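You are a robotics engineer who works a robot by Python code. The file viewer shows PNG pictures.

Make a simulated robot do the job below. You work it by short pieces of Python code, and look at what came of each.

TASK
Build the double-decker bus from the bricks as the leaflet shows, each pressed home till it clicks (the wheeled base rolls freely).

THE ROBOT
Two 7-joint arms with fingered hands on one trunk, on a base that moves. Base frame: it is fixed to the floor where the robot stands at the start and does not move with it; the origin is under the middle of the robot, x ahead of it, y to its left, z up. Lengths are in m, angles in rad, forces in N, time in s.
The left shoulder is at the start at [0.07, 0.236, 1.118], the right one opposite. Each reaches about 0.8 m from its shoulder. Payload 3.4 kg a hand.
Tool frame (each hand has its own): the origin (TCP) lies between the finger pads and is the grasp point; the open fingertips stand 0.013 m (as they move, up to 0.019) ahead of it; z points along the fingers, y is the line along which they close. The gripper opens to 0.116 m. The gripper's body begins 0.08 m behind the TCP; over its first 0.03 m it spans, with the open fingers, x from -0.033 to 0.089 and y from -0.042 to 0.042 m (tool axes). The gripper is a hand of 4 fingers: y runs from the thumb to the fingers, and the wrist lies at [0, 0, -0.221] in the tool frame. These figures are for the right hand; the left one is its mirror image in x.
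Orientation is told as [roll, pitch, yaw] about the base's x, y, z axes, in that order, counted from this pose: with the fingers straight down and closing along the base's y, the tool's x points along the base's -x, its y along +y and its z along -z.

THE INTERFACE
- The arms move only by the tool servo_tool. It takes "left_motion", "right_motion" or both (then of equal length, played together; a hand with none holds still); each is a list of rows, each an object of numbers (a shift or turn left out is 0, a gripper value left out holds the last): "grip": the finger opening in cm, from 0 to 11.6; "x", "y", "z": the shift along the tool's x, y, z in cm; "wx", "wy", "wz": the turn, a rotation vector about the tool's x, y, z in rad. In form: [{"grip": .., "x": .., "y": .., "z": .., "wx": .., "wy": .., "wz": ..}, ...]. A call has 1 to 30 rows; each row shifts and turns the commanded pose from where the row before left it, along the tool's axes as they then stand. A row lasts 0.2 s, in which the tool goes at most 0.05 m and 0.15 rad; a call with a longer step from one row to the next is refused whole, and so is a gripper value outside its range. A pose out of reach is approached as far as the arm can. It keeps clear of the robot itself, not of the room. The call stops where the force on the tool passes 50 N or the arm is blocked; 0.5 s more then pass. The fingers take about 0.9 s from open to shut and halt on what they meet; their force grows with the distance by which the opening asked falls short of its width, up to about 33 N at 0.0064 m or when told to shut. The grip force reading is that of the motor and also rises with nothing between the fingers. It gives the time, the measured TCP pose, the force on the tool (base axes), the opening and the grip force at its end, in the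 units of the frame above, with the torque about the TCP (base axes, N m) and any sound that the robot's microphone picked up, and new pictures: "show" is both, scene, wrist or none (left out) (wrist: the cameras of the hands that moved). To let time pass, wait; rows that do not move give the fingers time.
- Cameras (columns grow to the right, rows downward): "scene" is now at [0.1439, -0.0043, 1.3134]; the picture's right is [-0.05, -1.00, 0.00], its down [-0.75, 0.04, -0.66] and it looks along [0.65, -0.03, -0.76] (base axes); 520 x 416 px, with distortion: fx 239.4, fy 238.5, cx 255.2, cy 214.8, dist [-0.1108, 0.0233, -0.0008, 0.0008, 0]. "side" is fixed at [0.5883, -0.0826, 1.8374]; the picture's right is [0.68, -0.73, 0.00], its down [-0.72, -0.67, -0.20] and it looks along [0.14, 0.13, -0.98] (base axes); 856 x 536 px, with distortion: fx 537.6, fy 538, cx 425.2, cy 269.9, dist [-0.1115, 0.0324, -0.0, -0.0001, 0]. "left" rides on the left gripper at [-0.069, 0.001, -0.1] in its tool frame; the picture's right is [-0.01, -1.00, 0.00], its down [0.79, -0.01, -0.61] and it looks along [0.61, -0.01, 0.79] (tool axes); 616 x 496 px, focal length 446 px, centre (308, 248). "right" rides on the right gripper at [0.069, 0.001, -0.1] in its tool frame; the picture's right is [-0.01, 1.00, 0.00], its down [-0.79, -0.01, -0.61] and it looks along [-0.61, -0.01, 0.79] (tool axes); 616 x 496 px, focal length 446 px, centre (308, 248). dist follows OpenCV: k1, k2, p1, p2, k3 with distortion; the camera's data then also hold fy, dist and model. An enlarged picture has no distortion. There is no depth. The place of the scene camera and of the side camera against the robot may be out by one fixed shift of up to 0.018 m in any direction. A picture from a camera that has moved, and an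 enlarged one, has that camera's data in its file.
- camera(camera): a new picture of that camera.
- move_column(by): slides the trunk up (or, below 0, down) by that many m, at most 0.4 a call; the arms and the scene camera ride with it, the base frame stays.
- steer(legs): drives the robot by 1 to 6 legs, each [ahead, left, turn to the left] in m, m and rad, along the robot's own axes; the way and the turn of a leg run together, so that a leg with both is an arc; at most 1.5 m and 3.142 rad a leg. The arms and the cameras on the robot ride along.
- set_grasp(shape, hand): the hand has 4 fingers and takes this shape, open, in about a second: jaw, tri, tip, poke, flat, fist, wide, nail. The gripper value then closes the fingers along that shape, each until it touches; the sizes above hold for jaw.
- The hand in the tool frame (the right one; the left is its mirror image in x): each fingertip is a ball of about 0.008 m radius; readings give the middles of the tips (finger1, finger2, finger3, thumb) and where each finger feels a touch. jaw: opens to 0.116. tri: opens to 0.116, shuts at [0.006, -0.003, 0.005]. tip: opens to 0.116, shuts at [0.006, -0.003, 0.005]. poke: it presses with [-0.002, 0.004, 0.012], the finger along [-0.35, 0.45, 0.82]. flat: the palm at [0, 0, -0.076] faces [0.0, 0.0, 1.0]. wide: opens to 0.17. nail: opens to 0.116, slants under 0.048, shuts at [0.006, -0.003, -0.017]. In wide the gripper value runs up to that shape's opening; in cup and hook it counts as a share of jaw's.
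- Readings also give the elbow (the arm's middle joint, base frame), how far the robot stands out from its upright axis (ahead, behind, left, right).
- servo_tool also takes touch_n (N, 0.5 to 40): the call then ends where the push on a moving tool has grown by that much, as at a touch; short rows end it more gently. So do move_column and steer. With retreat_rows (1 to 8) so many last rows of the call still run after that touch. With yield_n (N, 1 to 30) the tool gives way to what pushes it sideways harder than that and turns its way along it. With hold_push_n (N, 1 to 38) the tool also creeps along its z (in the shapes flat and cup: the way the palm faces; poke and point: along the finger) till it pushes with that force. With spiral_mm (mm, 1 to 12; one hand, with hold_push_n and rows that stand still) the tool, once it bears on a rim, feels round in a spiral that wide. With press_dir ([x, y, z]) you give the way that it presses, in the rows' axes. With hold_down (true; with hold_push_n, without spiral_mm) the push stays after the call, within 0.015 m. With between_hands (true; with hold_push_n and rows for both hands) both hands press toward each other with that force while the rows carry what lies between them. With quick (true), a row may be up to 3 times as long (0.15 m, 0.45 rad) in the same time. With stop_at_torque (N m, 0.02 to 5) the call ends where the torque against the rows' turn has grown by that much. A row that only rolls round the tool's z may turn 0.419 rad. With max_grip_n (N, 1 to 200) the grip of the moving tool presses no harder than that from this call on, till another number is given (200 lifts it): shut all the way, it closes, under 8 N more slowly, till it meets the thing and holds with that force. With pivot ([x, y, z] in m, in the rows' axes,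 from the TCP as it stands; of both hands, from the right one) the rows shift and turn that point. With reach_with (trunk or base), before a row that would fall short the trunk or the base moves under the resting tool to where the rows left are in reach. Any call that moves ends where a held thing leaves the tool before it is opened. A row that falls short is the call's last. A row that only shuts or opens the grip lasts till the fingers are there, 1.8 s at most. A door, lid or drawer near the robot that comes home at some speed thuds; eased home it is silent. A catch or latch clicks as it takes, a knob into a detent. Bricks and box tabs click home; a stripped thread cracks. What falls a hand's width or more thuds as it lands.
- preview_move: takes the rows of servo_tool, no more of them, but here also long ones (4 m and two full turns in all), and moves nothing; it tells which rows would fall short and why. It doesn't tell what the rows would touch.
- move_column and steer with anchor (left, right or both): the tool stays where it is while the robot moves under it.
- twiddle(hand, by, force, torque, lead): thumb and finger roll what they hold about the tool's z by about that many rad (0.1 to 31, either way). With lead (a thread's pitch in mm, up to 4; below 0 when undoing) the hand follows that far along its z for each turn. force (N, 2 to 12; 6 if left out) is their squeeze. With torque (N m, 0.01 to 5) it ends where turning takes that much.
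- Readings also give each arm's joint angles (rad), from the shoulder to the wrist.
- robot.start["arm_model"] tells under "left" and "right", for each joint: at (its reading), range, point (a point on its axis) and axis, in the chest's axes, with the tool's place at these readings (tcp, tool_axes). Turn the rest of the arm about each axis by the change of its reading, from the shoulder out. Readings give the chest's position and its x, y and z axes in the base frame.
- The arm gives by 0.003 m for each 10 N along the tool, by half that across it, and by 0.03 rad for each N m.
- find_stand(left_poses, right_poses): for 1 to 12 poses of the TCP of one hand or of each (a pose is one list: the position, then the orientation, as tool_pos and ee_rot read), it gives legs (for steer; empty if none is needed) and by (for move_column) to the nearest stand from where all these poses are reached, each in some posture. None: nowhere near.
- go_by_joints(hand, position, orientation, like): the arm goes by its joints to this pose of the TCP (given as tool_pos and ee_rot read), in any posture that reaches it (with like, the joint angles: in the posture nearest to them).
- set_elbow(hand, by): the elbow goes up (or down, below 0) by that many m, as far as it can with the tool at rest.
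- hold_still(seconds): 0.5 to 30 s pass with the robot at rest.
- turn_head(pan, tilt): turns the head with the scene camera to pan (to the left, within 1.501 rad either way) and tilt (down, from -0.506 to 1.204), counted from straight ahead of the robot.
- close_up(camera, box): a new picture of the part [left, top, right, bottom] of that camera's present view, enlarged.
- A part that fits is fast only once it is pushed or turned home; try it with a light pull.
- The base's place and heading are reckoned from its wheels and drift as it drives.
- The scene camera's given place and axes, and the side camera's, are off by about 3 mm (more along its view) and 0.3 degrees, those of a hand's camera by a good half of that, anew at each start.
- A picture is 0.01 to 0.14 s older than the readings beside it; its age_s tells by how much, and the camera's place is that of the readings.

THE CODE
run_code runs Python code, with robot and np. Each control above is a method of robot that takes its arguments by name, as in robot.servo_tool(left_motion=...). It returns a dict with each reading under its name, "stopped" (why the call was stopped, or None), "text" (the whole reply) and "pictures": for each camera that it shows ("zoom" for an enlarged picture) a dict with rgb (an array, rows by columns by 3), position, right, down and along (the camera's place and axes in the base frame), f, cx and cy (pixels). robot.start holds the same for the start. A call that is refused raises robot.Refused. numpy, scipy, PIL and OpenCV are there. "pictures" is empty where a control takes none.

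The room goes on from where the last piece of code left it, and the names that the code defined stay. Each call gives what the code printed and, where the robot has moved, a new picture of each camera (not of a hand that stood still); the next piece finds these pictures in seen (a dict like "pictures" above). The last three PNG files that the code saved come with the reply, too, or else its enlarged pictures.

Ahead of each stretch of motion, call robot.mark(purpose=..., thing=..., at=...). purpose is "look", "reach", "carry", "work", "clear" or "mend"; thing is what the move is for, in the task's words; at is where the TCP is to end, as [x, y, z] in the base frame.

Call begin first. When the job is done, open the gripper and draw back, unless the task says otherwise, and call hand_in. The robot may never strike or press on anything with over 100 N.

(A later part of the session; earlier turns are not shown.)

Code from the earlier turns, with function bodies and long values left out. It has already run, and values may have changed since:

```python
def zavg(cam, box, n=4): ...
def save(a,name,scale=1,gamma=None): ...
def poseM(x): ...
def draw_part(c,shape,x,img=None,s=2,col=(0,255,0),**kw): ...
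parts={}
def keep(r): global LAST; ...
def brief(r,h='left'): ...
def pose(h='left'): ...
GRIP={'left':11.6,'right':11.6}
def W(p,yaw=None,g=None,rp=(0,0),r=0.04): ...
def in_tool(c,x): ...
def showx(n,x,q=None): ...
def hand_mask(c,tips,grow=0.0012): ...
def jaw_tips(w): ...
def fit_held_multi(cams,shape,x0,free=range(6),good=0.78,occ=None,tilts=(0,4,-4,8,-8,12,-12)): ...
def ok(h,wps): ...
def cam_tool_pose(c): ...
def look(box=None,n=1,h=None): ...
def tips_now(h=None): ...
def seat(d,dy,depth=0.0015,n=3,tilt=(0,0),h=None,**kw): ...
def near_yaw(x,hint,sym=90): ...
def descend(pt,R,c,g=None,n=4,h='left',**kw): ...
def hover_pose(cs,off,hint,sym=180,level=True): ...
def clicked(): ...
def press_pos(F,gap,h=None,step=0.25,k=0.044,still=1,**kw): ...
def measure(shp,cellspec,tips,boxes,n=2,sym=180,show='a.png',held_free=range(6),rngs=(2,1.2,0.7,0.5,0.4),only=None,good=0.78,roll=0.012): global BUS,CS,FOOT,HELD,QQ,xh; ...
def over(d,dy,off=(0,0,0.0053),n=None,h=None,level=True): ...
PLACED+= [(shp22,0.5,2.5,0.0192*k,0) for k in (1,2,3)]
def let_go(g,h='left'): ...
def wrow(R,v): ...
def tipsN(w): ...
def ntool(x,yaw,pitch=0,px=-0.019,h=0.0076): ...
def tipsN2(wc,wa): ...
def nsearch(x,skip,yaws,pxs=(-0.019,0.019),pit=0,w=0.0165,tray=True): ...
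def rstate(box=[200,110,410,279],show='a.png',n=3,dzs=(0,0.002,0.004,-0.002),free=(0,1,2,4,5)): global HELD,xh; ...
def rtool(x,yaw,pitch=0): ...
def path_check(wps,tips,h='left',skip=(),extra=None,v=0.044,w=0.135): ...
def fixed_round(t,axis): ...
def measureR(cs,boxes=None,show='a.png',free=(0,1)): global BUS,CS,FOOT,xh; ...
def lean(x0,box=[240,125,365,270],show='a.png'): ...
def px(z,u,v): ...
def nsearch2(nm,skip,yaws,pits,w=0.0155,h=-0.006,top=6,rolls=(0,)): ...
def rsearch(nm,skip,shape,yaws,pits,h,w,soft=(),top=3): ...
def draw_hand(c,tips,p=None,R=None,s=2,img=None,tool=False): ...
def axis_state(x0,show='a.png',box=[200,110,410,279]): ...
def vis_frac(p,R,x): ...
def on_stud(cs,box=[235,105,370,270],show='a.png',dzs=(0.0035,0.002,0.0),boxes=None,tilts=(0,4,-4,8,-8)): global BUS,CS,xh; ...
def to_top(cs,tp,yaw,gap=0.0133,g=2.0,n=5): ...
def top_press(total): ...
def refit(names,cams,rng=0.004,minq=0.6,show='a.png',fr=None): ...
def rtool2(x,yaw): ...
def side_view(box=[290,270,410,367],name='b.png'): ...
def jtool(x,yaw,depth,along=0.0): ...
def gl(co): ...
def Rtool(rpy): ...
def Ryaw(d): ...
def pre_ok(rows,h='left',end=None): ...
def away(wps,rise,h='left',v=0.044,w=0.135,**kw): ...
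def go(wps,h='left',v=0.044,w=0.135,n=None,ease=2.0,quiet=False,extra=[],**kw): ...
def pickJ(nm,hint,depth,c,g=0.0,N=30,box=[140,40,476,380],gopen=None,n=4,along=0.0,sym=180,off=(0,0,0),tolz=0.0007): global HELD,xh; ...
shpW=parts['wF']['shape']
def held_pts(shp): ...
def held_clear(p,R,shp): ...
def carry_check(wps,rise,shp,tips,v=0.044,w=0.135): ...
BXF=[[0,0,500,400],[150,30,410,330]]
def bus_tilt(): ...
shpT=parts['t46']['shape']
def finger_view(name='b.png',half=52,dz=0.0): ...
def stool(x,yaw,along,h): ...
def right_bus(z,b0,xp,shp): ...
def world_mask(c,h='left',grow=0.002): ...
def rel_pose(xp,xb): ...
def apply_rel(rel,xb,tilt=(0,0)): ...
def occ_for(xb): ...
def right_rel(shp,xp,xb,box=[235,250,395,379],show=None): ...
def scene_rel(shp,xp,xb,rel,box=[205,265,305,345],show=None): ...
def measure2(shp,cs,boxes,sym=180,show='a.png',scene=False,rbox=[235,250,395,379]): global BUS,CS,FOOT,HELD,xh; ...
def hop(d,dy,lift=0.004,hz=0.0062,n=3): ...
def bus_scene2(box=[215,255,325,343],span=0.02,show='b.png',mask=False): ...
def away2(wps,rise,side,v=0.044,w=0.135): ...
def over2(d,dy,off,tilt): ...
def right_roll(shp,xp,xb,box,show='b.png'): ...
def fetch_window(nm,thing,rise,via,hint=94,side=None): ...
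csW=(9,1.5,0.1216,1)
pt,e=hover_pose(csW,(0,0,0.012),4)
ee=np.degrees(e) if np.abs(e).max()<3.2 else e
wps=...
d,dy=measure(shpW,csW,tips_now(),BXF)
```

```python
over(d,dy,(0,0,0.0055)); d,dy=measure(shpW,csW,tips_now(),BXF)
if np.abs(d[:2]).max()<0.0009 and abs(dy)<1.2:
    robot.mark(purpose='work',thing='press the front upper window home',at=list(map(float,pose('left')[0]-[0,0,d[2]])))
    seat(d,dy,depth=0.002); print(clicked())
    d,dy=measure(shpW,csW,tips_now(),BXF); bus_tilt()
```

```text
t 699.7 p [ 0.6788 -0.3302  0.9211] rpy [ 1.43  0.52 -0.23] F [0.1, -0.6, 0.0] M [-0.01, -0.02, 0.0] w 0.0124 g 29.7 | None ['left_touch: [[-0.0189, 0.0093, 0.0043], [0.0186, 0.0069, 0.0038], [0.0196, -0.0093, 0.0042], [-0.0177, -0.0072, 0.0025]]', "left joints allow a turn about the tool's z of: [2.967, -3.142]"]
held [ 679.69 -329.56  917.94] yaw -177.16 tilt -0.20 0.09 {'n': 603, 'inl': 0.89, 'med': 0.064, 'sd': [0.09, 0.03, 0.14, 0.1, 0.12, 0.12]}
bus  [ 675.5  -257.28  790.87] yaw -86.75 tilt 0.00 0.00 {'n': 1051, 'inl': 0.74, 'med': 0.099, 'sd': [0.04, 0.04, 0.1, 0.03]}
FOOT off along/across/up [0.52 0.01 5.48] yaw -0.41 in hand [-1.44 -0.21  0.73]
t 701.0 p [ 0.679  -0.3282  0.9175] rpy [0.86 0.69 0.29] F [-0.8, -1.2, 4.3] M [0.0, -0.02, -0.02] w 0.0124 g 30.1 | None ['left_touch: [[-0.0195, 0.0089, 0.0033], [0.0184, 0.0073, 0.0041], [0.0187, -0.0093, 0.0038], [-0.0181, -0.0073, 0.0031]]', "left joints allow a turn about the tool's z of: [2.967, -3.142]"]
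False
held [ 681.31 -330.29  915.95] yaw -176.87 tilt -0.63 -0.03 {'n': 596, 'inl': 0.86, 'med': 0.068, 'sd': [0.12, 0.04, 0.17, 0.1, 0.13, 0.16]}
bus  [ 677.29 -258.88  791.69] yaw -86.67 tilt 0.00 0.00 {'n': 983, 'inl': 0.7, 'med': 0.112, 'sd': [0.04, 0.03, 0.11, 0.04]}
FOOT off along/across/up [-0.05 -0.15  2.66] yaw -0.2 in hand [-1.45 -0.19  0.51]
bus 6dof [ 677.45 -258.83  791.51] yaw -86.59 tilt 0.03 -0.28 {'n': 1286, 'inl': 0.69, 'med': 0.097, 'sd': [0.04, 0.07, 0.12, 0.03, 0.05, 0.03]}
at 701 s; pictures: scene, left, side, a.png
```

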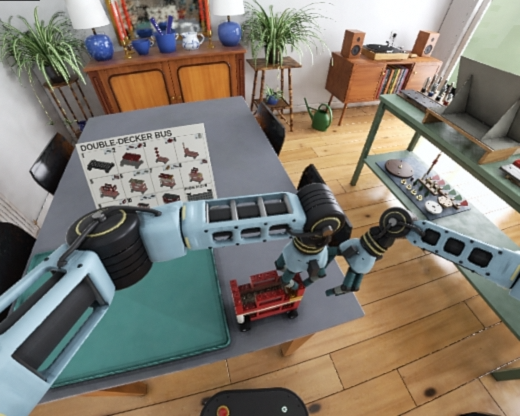

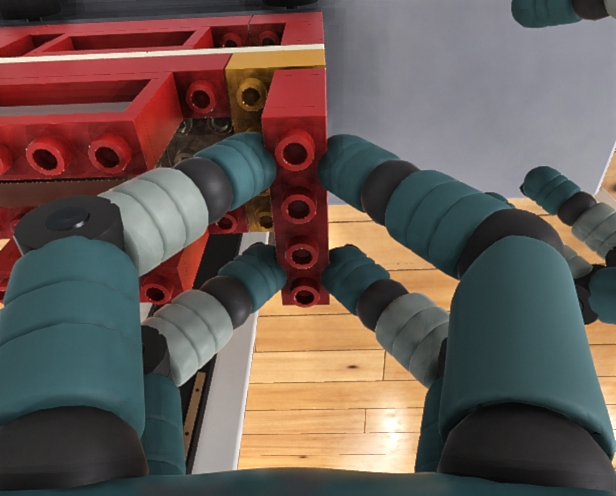

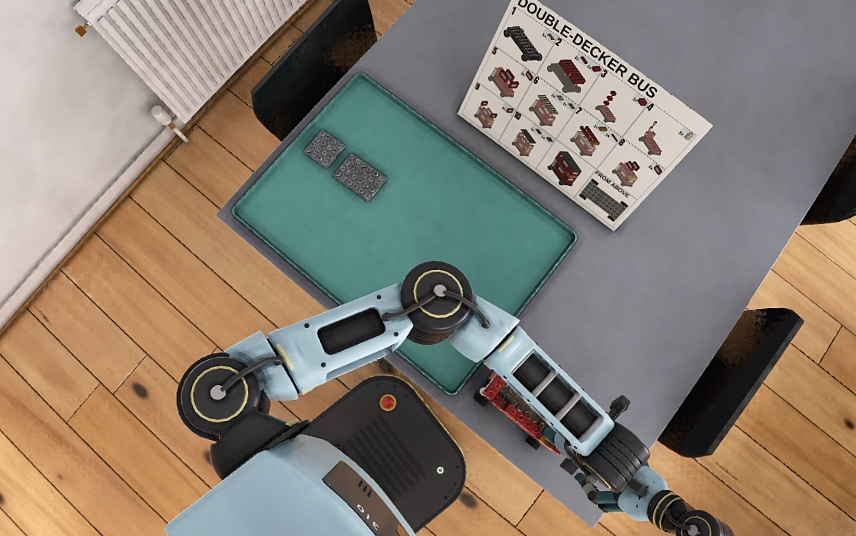

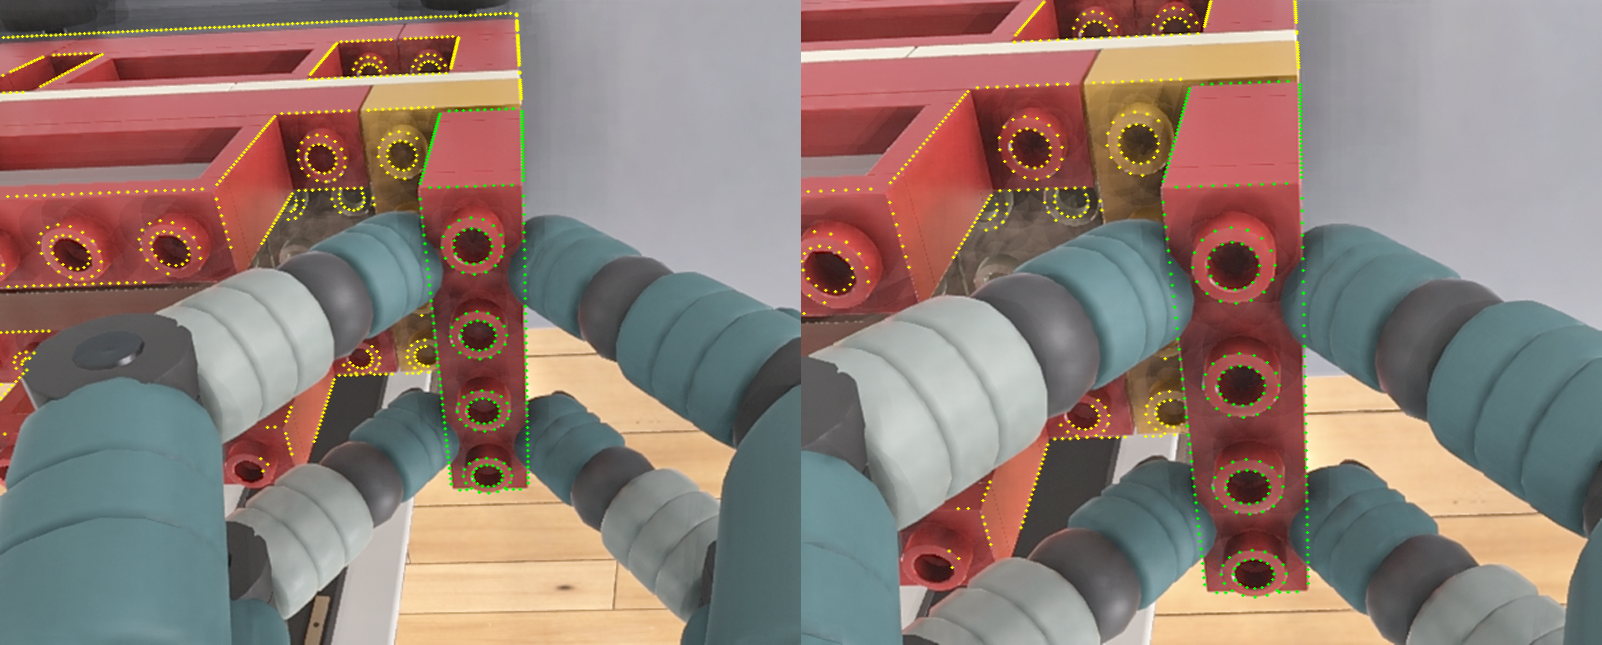

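```python
ck=press_pos(12,d[2]); d,dy=measure(shpW,csW,tips_now(),BXF); bus_tilt(); print('click',ck)
```

```text
t 702.1 p [ 0.6782 -0.3289  0.913 ] rpy [0.8  0.63 0.29] F [0.5, 0.8, 10.4] M [0.0, -0.01, 0.01] w 0.0127 g 29.9 | None ['left_touch: [[-0.0192, 0.008, 0.0036], [0.0181, 0.006, 0.0037], [0.0187, -0.009, 0.0034], [-0.0177, -0.0075, 0.0026]]', "left joints allow a turn about the tool's z of: [2.967, -3.142]", 'heard: click']
held [ 679.05 -328.94  912.09] yaw -176.64 tilt -0.31 0.12 {'n': 527, 'inl': 0.88, 'med': 0.08, 'sd': [0.17, 0.04, 0.23, 0.12, 0.19, 0.23]}
bus  [ 674.92 -257.17  791.2 ] yaw -86.55 tilt 0.00 0.00 {'n': 979, 'inl': 0.68, 'med': 0.117, 'sd': [0.04, 0.04, 0.11, 0.03]}
FOOT off along/across/up [ 0.1  -0.29 -0.71] yaw -0.09 in hand [-1.33 -0.48  0.27]
bus 6dof [ 674.96 -256.91  791.23] yaw -86.55 tilt 0.19 -0.09 {'n': 1264, 'inl': 0.68, 'med': 0.107, 'sd': [0.04, 0.08, 0.12, 0.03, 0.05, 0.03]}
click True
at 702 s; pictures: scene, left, side, a.png
```

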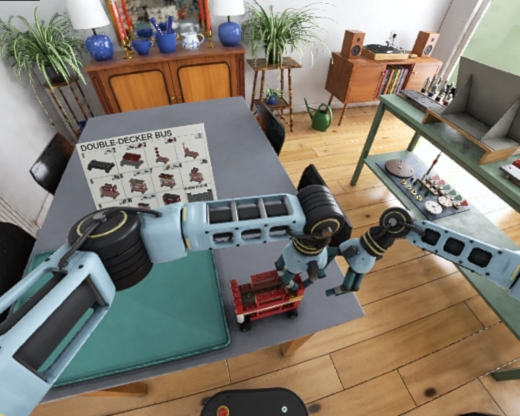

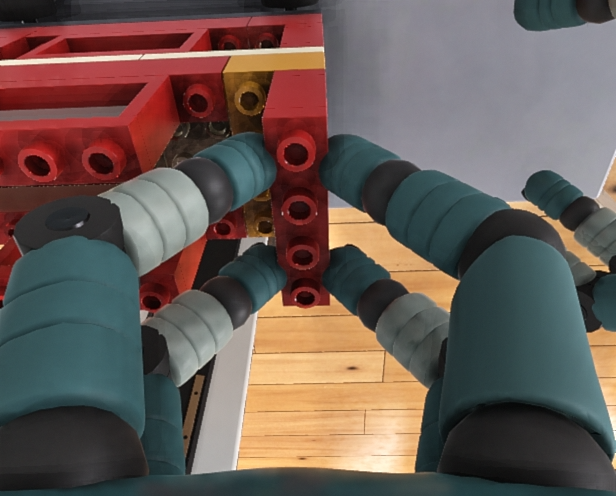

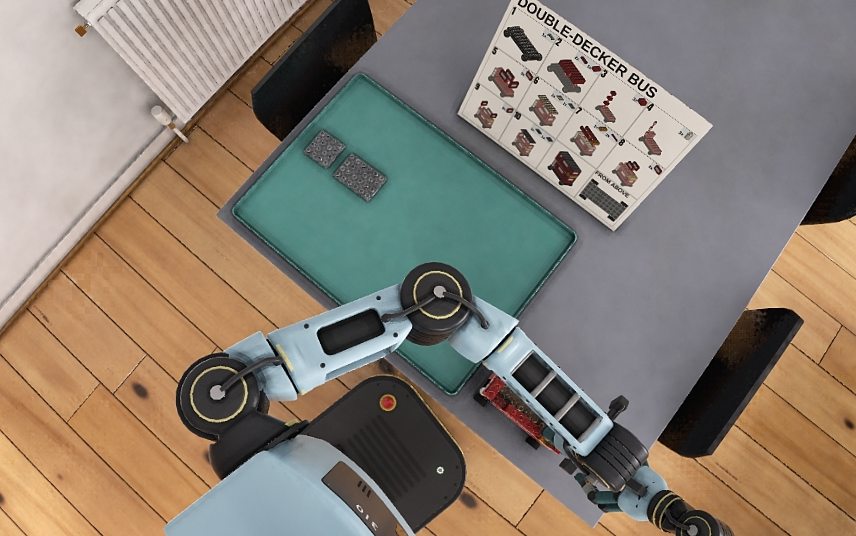

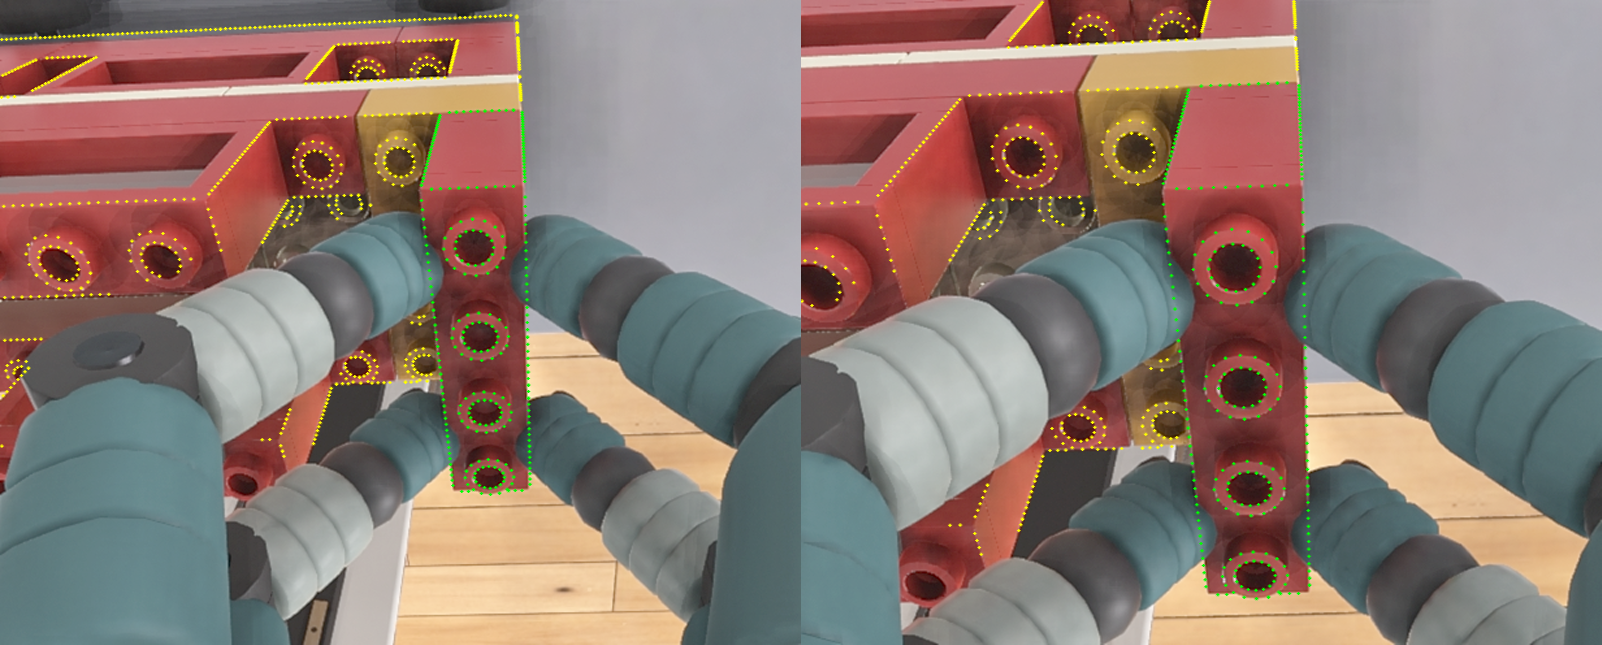

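```python
PLACED.append((shpW,)+csW)
robot.mark(purpose='clear',thing='front upper window',at=list(map(float,pose('left')[0]+[0,0,0.04])))
let_go(2.6)
```

```text
t 703.8 p [ 0.679  -0.3282  0.9132] rpy [0.97 0.69 0.29] F [0.0, -0.2, 0.1] M [0.02, -0.03, 0.0] w 0.0275 g 0.0 | None ['left_mean force: [0.06, -0.02, 0.45]', "left joints allow a turn about the tool's z of: [2.967, -3.142]"]
   rows 4 tips [[-0.0182, 0.0214, 0.0044], [0.0191, 0.0211, 0.0052], [0.0195, -0.0206, 0.0039], [-0.0178, -0.0208, 0.0044]] touch None
at 704 s; pictures: scene, left, side
```

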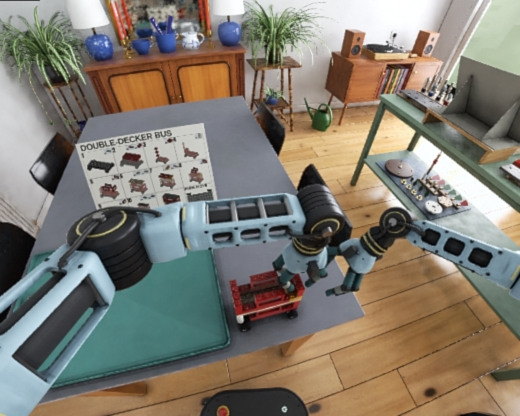

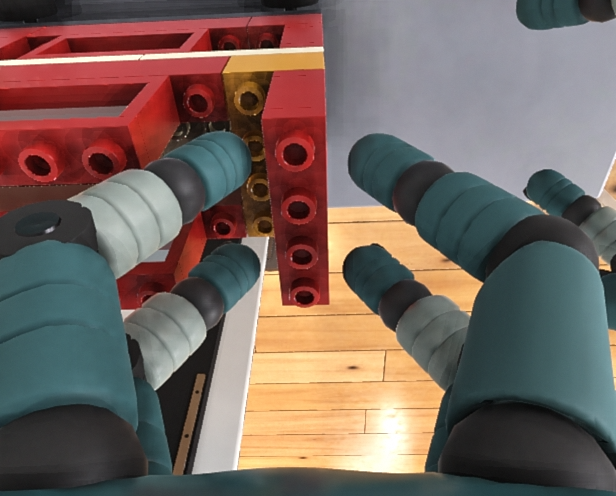

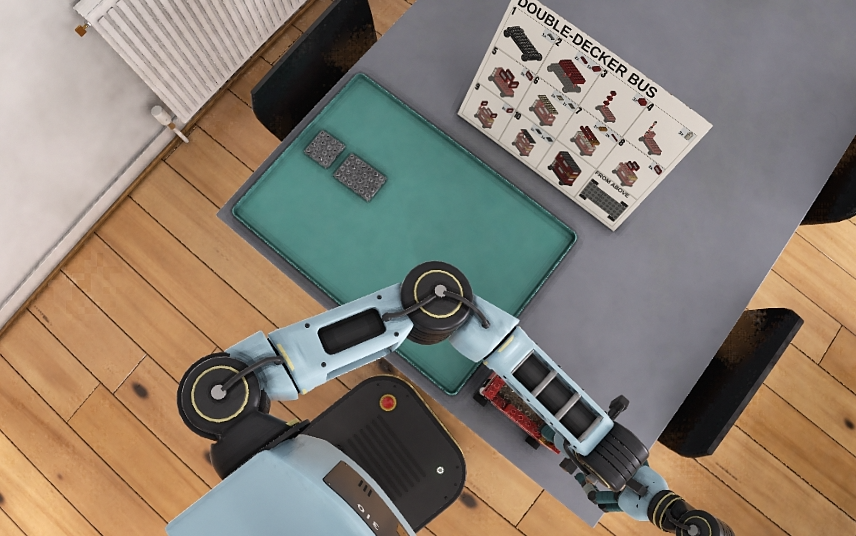

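```python
z=zavg('side',[495,105,645,235],6); save(z['rgb'],'a.png')
z=zavg('side',[505,118,595,196],6); save(z['rgb'],'b.png')
```

```text
at 704 s; pictures: a.png, b.png
```

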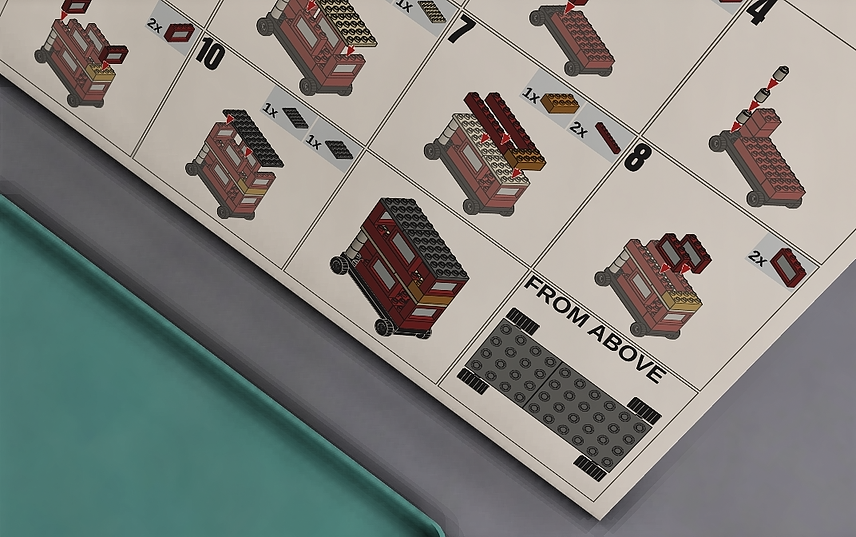

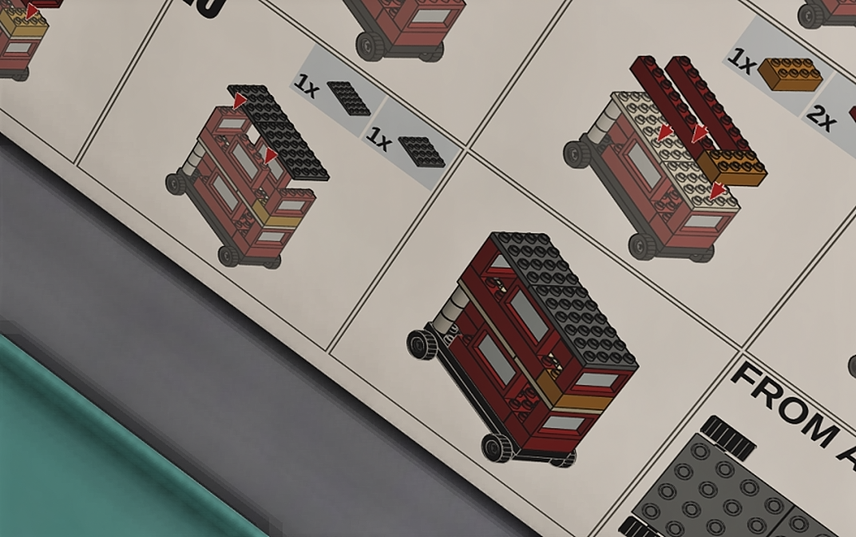

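```python
x=parts['g46']['x']; yw=near_yaw(x,94,180)
ax=poseM(x)[0][:,0]; print('plate axis',ax.round(3),'yaw',yw)
AL=-0.008   # plate axis points to -y (front); column i=6 lies 8 mm toward the rear
pg,Rg=stool(x,yw,AL,-0.0057); print(pg)
robot.mark(purpose='reach',thing='grey 4x6 roof plate',at=list(map(float,pg)))
wps=[W([0.69,-0.24,0.965],yaw=10,g=3.0,r=0.04),W([0.72,-0.10,0.955],yaw=32,g=4.0,r=0.06),W(pg+[0,-0.02,0.075],yaw=yw,g=6.0,r=0.02),W(pg+[0,0,0.055],yaw=yw,g=6.0)]
carry_check(wps,0.027,None,jaw_tips(0.03))
```

```text
plate axis [ 0.101 -0.995  0.   ] yaw 95.78818300383193
[0.79926464 0.30516217 0.765     ]
rows 18 part [] hand [(14.4, 'bus21', 0), (21.7, 'bus18', 1), (28.7, 'bus20', 5), (32.2, 'g46', 17)]
at 704 s; pictures: none, as the robot has not moved
```

```python
away(wps,0.027)
r=keep(robot.set_grasp(shape='nail',hand='left')); GRIP['left']=11.6; brief(r); print(tips_now())
cz=look([150,0,470,260],3); cz['mask']=hand_mask(cz,tips_now()); refit(['g46'],[cz],fr=(0,1,3),show='b.png')
xs=bus_scene2(span=0.008,show='a.png',box=[215,240,335,336])
```

```text
t 709.6 p [0.7969 0.3049 0.8214] rpy [-0.23  0.   96.09] F [-0.4, 0.7, 0.2] M [0.01, -0.02, -0.02] w 0.0595 g 0.0 | None ["left joints allow a turn about the tool's z of: [3.142, -2.618]"]
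   err mm [-2.36 -0.26  1.4 ] rows 22
t 710.5 p [0.797  0.3047 0.8214] rpy [-0.23  0.   96.03] F [-1.2, -0.1, -0.1] M [-0.01, 0.01, -0.01] w 0.1158 g 0.0 | None []
[[-0.0186, 0.0667, 0.0049], [0.0188, 0.0647, 0.0058], [0.019, -0.0647, 0.0055], [-0.0174, -0.0661, 0.0047]]
g46 [802.01 297.18 770.7 ] yaw -84.17 tilt 0.00 0.00 {'n': 1274, 'inl': 0.9, 'med': 0.091, 'sd': [0.02, 0.02, 0.04]}
    moved [ 1.9 -0.   0. ]
bus scene [ 675.41 -259.42  788.5 ] yaw -86.57 tilt 0.00 0.00 {'n': 2268, 'inl': 0.43, 'med': 0.235, 'sd': [0.02, 0.02, 0.02]}
bus scene [ 675.83 -264.79  788.5 ] yaw -86.60 tilt 0.00 0.00 {'n': 1796, 'inl': 0.28, 'med': 0.286, 'sd': [0.02, 0.03, 0.03]}
bus scene [ 675.05 -252.45  788.5 ] yaw -86.46 tilt 0.00 0.00 {'n': 1690, 'inl': 0.25, 'med': 0.316, 'sd': [0.02, 0.03, 0.03]}
at 711 s; pictures: scene, left, side, b.png, a.png
```

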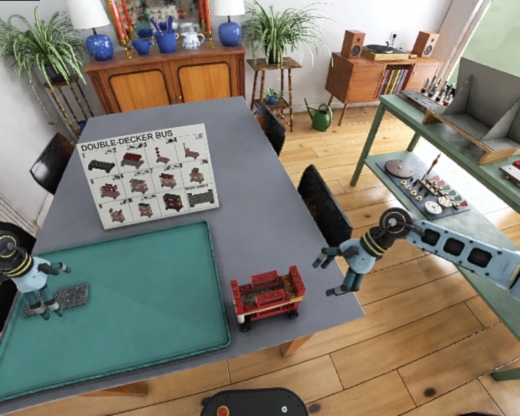

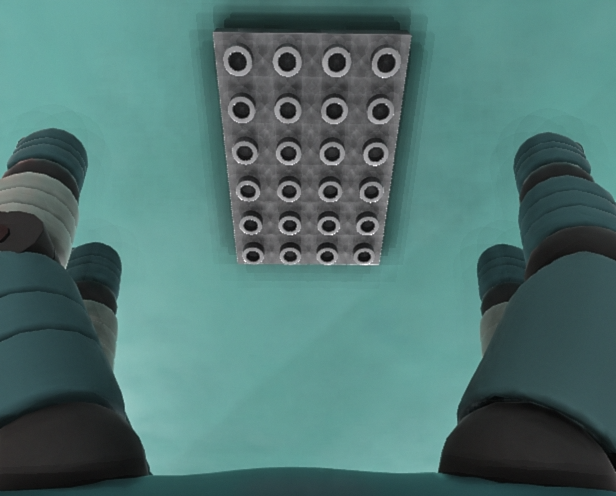

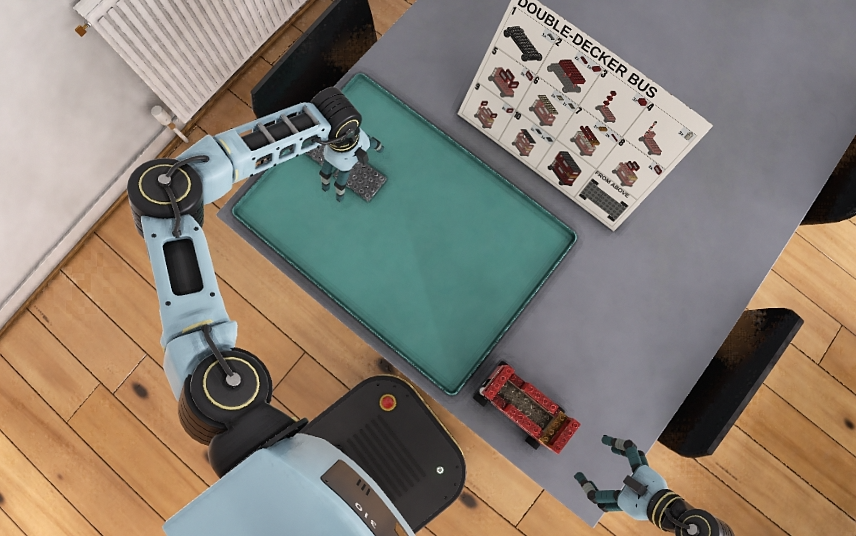

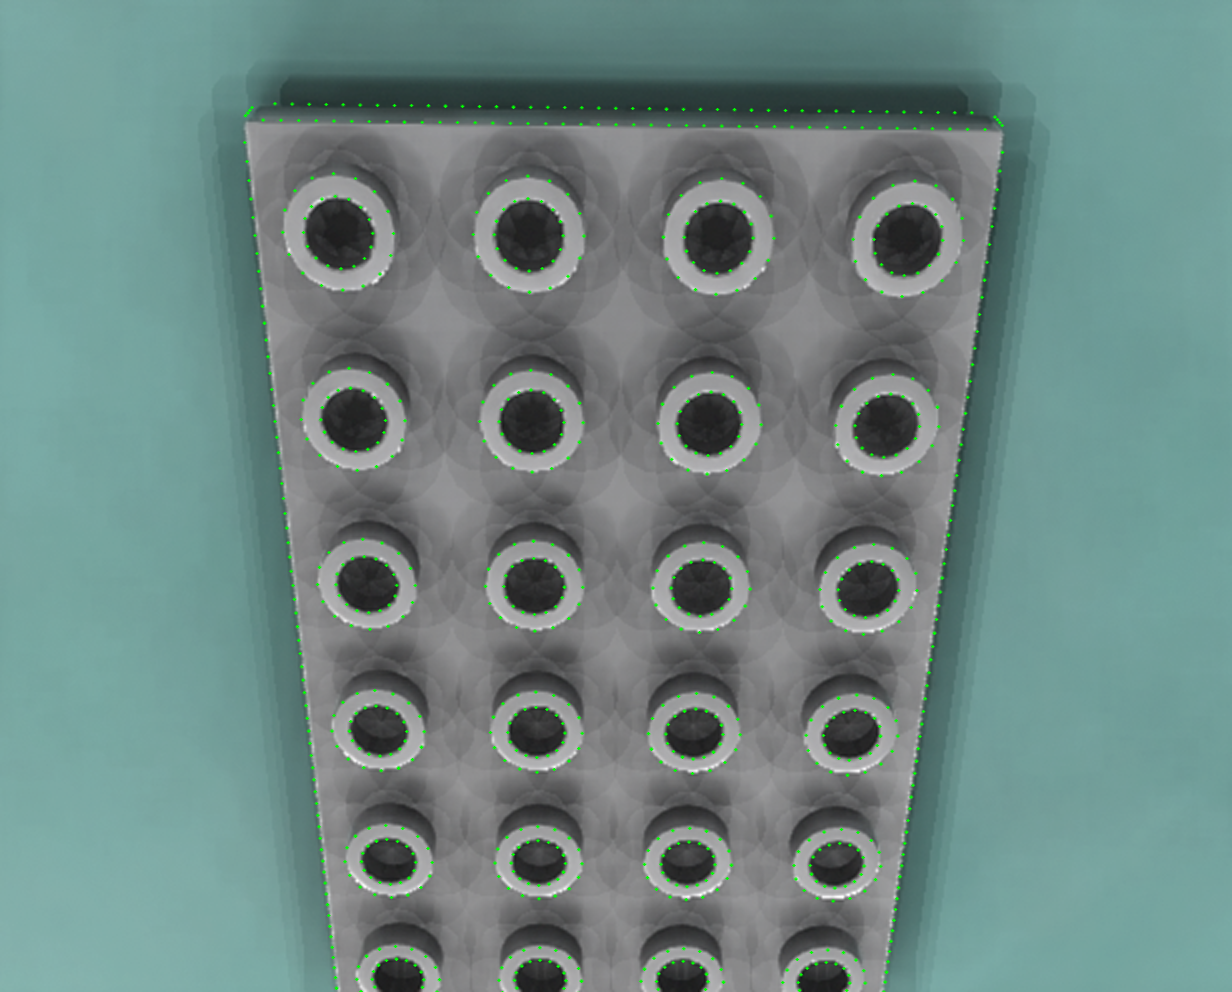

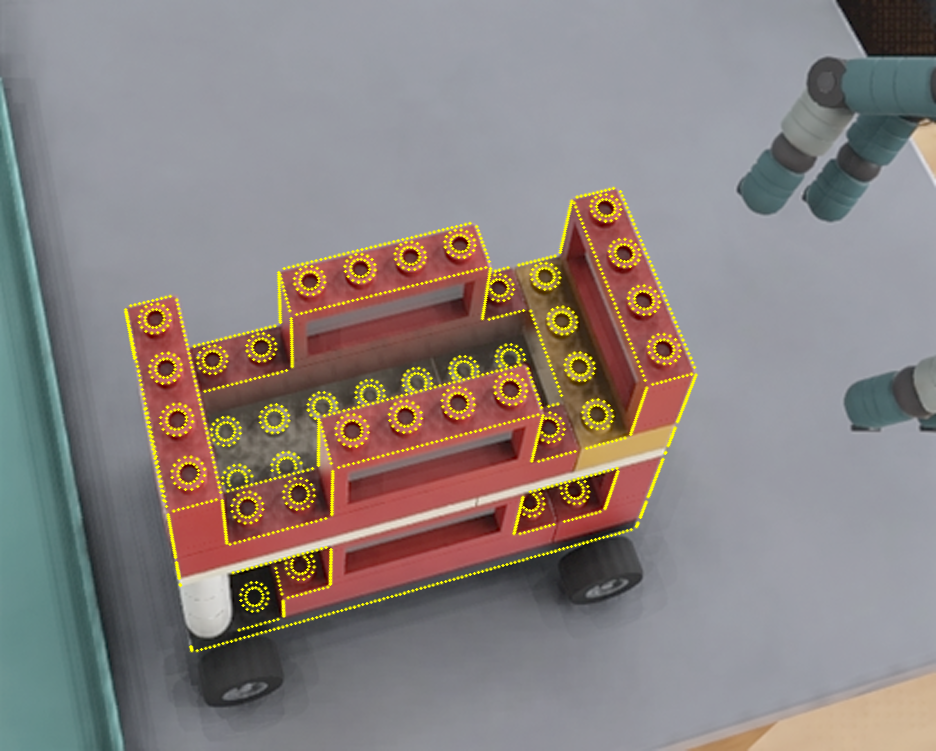

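```python
x=parts['g46']['x']; yw=near_yaw(x,94,180); pg,Rg=stool(x,yw,AL,-0.0057)
go([W(pg+[0,0,0.020],yaw=yw,g=2.3)],n=6)
print(tips_now())
cz=look([120,0,500,330],3); cz['mask']=hand_mask(cz,tips_now()); refit(['g46'],[cz],fr=(0,1,2,3),show='b.png')
x=parts['g46']['x']; pg,Rg=stool(x,near_yaw(x,94,180),AL,-0.0040); pc,Rc=cam_tool_pose(cz); print('to go',((pg-pc)*1000).round(2))
```

```text
t 712.3 p [0.8005 0.3061 0.786 ] rpy [-0.11  0.   96.03] F [0.3, 0.3, 0.0] M [-0.02, 0.03, 0.0] w 0.0277 g 4.8 | None ["left joints allow a turn about the tool's z of: [3.142, -2.793]"]
   err mm [-0.7   0.97  1.  ] rows 6
[[-0.0192, 0.0217, -0.0172], [0.0186, 0.0234, -0.0171], [0.0193, -0.0233, -0.017], [-0.0188, -0.0204, -0.0162]]
g46 [801.38 298.09 770.93] yaw -84.17 tilt 0.00 0.00 {'n': 1047, 'inl': 0.98, 'med': 0.047, 'sd': [0.02, 0.04, 0.06, 0.03]}
    moved [-0.6  0.9  0.2]
to go [ -0.65   0.38 -18.95]
at 712 s; pictures: scene, left, side, b.png
```

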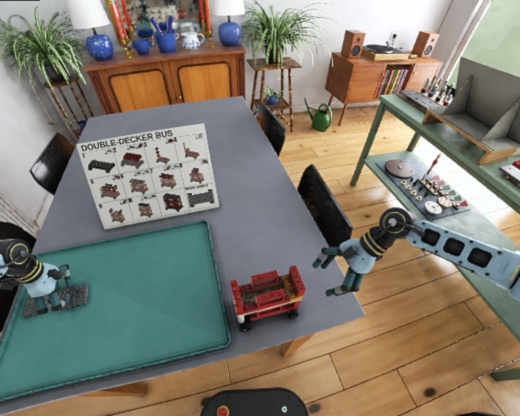

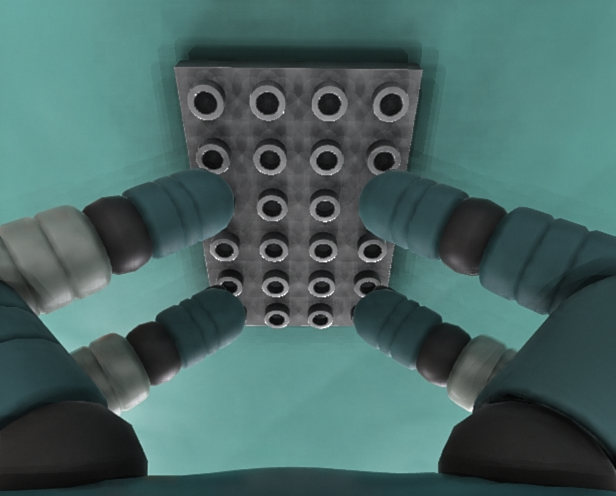

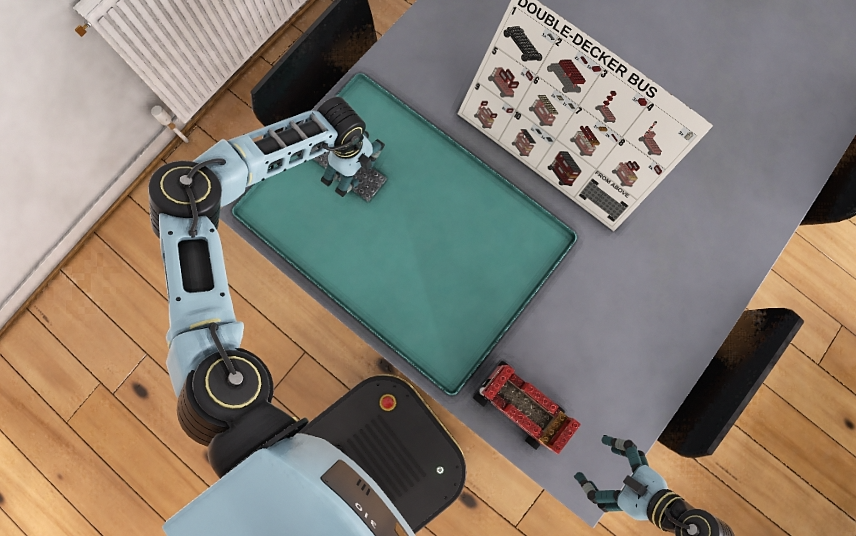

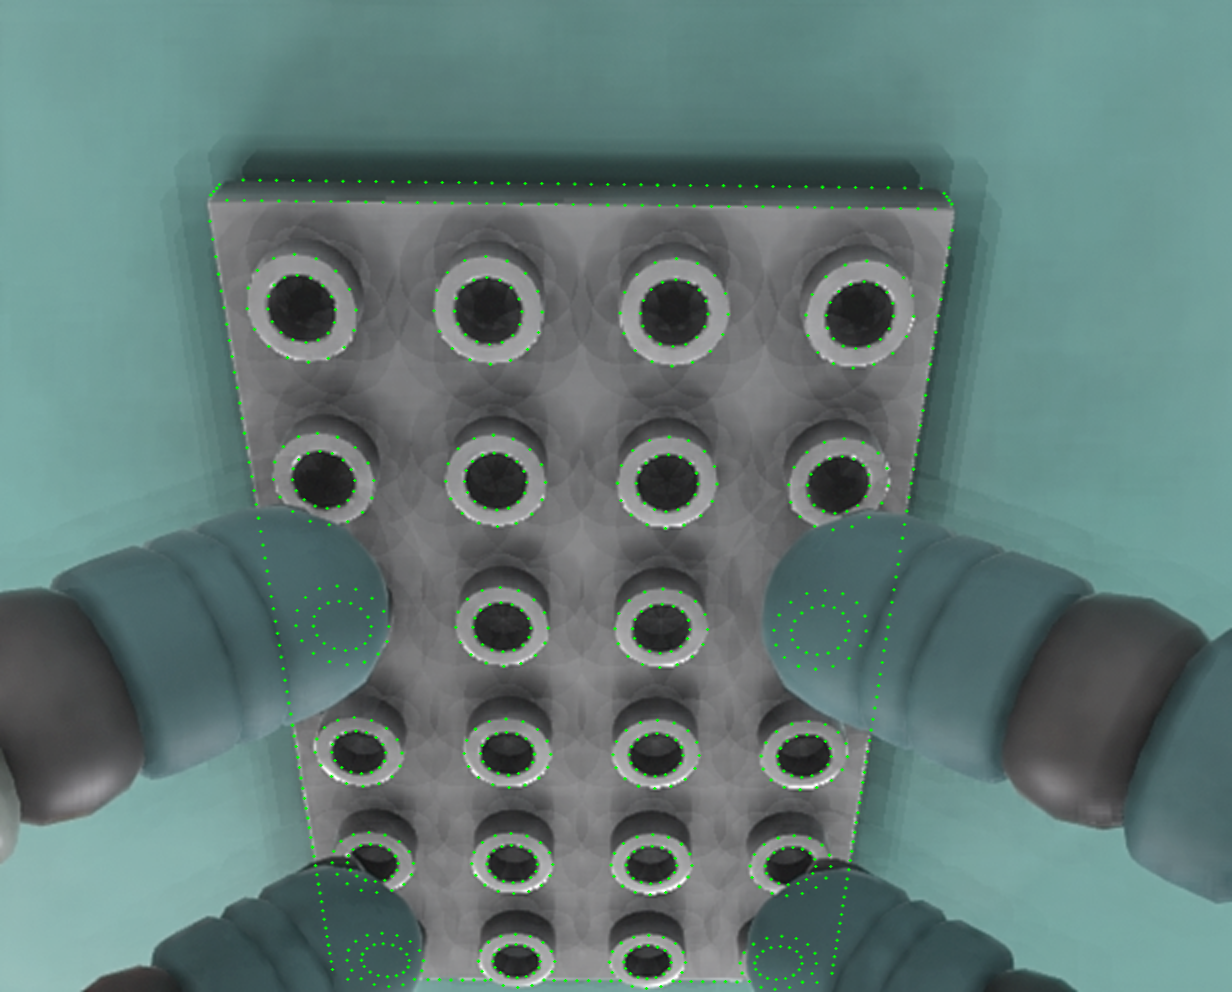

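```python
r=robot.camera(camera='left'); print(r['text'][:1500])
```

```text
taken
at 712 s; pictures: none, as the robot has not moved
```

```python
descend(pg+Rg@[0,-0.0003,0],Rg,cz,g=2.0); print(tips_now())
c=look([120,0,500,330],2); c['mask']=hand_mask(c,tips_now()); refit(['g46'],[c],fr=(0,1,2,3),show='b.png')
print('plate in tool',(in_tool(c,parts['g46']['x'])[0]*1000).round(2))
```

```text
move [ -0.4   0.4 -18.9] [-0.11  0.08 -0.15]
t 713.6 p [0.8003 0.3058 0.7678] rpy [ 2.900e-01 -6.000e-02  9.557e+01] F [-0.2, -0.6, 1.3] M [0.01, 0.01, -0.01] w 0.0202 g 0.1 | None ["left joints allow a turn about the tool's z of: [3.142, -2.793]"]
[[-0.0191, 0.0185, -0.0166], [0.0181, 0.0183, -0.0166], [0.0196, -0.0171, -0.0173], [-0.0187, -0.0176, -0.017]]
g46 [801.38 296.73 771.04] yaw -84.09 tilt 0.00 0.00 {'n': 705, 'inl': 0.96, 'med': 0.05, 'sd': [0.03, 0.05, 0.08, 0.05]}
    moved [ 0.  -1.4  0.1]
plate in tool [ 7.78  0.18 -3.52]
at 714 s; pictures: scene, left, side, b.png
```

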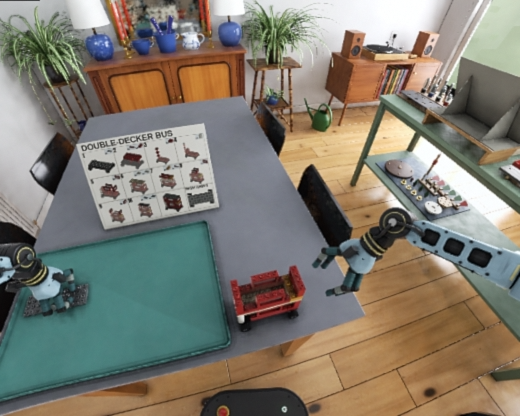

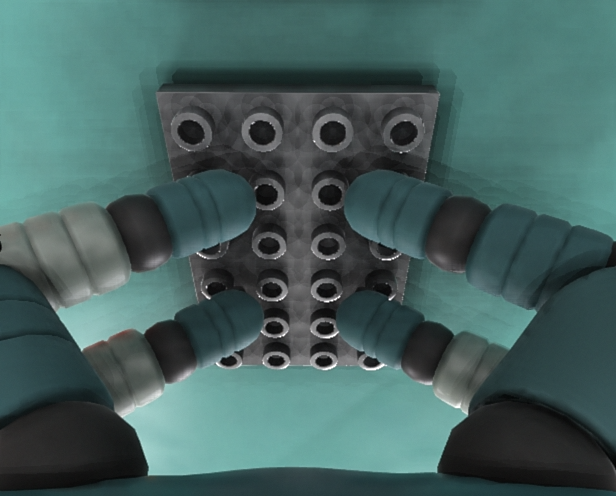

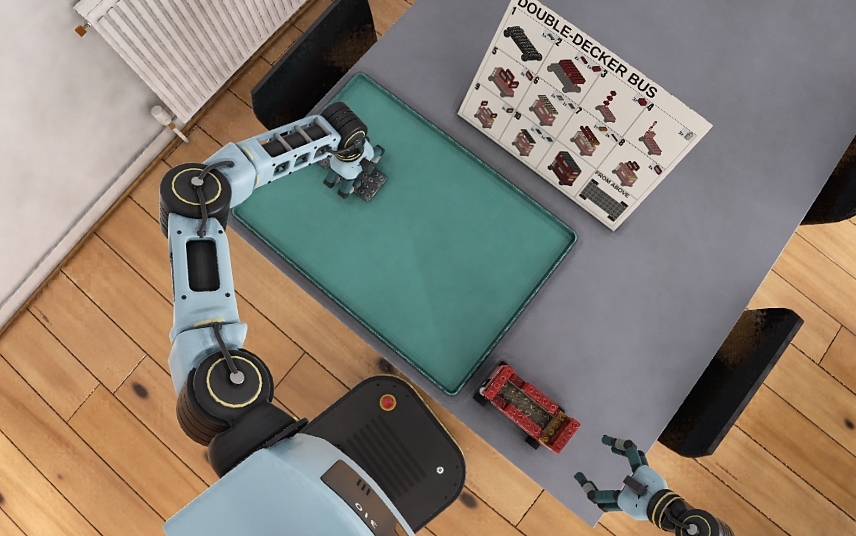

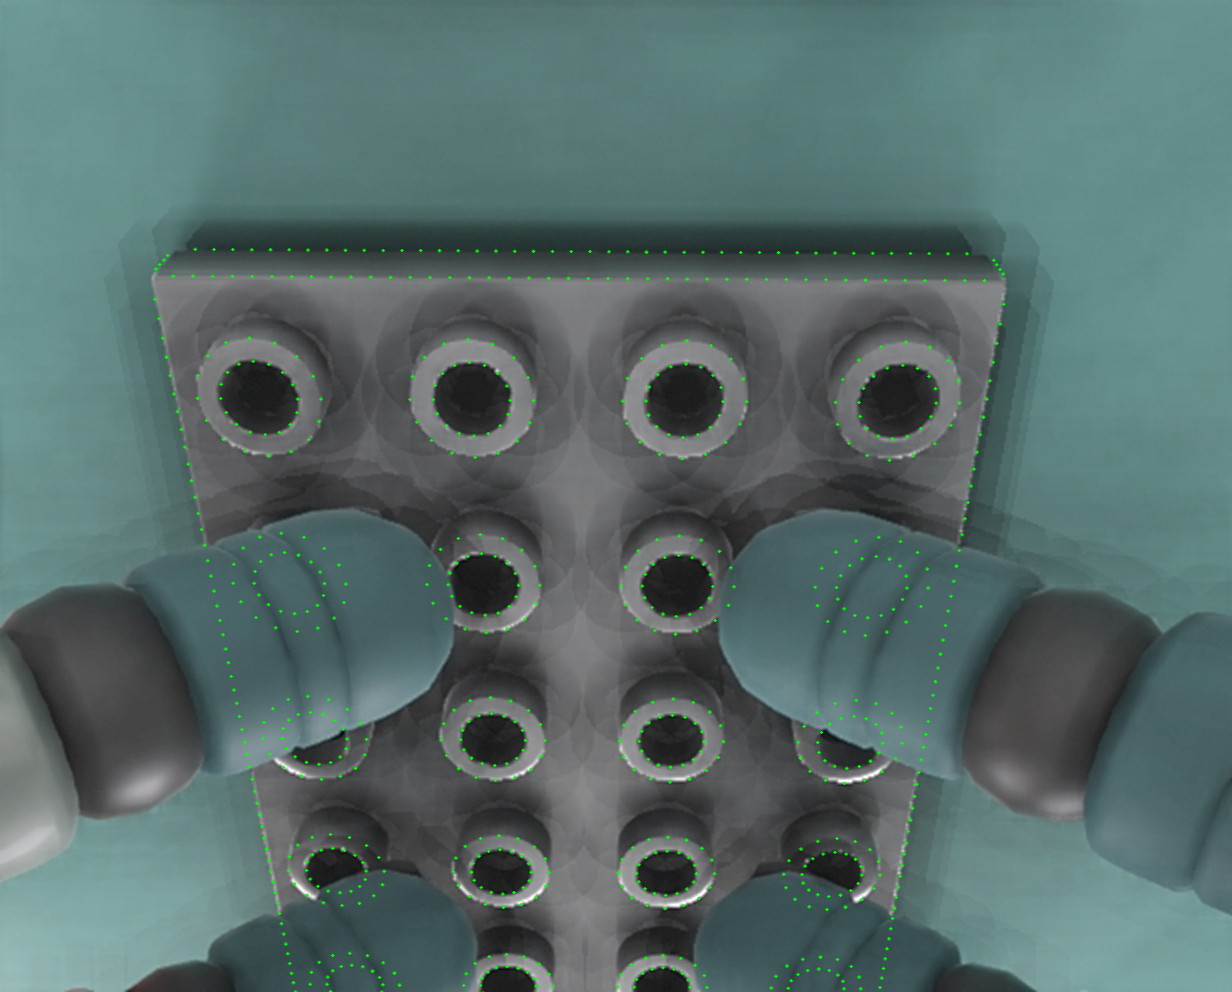

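```python
r=keep(robot.servo_tool(left_motion=[dict(z=0.15),dict(z=0.15),dict(z=0.0),dict(z=0.0),dict(grip=0.0),dict(z=0.0),dict(z=0.0)],max_grip_n=8,hold_push_n=4)); GRIP['left']=0.0; brief(r); print(tips_now())
c=look([120,0,500,330],2); c['mask']=hand_mask(c,tips_now())
xh,q=fit_held_multi([c],shpT,parts['g46']['x']); showx('held',xh,q); HELD=in_tool(c,xh); print('in hand',(HELD[0]*1000).round(2),HELD[1][:,2].round(3))
save(draw_part(c,shpT,xh,s=1.5),'a.png')
```

```text
t 715.5 p [0.8012 0.3068 0.765 ] rpy [ 2.900e-01 -6.000e-02  9.557e+01] F [0.4, 0.8, 3.9] M [-0.01, -0.03, 0.02] w 0.014 g 8.0 | None ['left_mean force: [-0.16, 0.23, 5.24]', 'left_touch: [[-0.0159, 0.0128, -0.0085], [0.0159, 0.0119, -0.0093], [0.0158, -0.0137, -0.0086], [-0.0155, -0.0131, -0.0086]]', "left joints allow a turn about the tool's z of: [3.142, -2.793]"]
[[-0.0194, 0.0153, -0.0173], [0.019, 0.0142, -0.017], [0.0191, -0.0149, -0.0173], [-0.0189, -0.0153, -0.0167]]
held [801.23 297.63 770.15] yaw -84.18 tilt -0.20 0.18 {'n': 612, 'inl': 0.93, 'med': 0.049, 'sd': [0.04, 0.06, 0.09, 0.07, 0.14, 0.18]}
in hand [ 7.48 -0.22 -5.91] [-0.006  0.003 -1.   ]
at 716 s; pictures: scene, left, side, a.png
```

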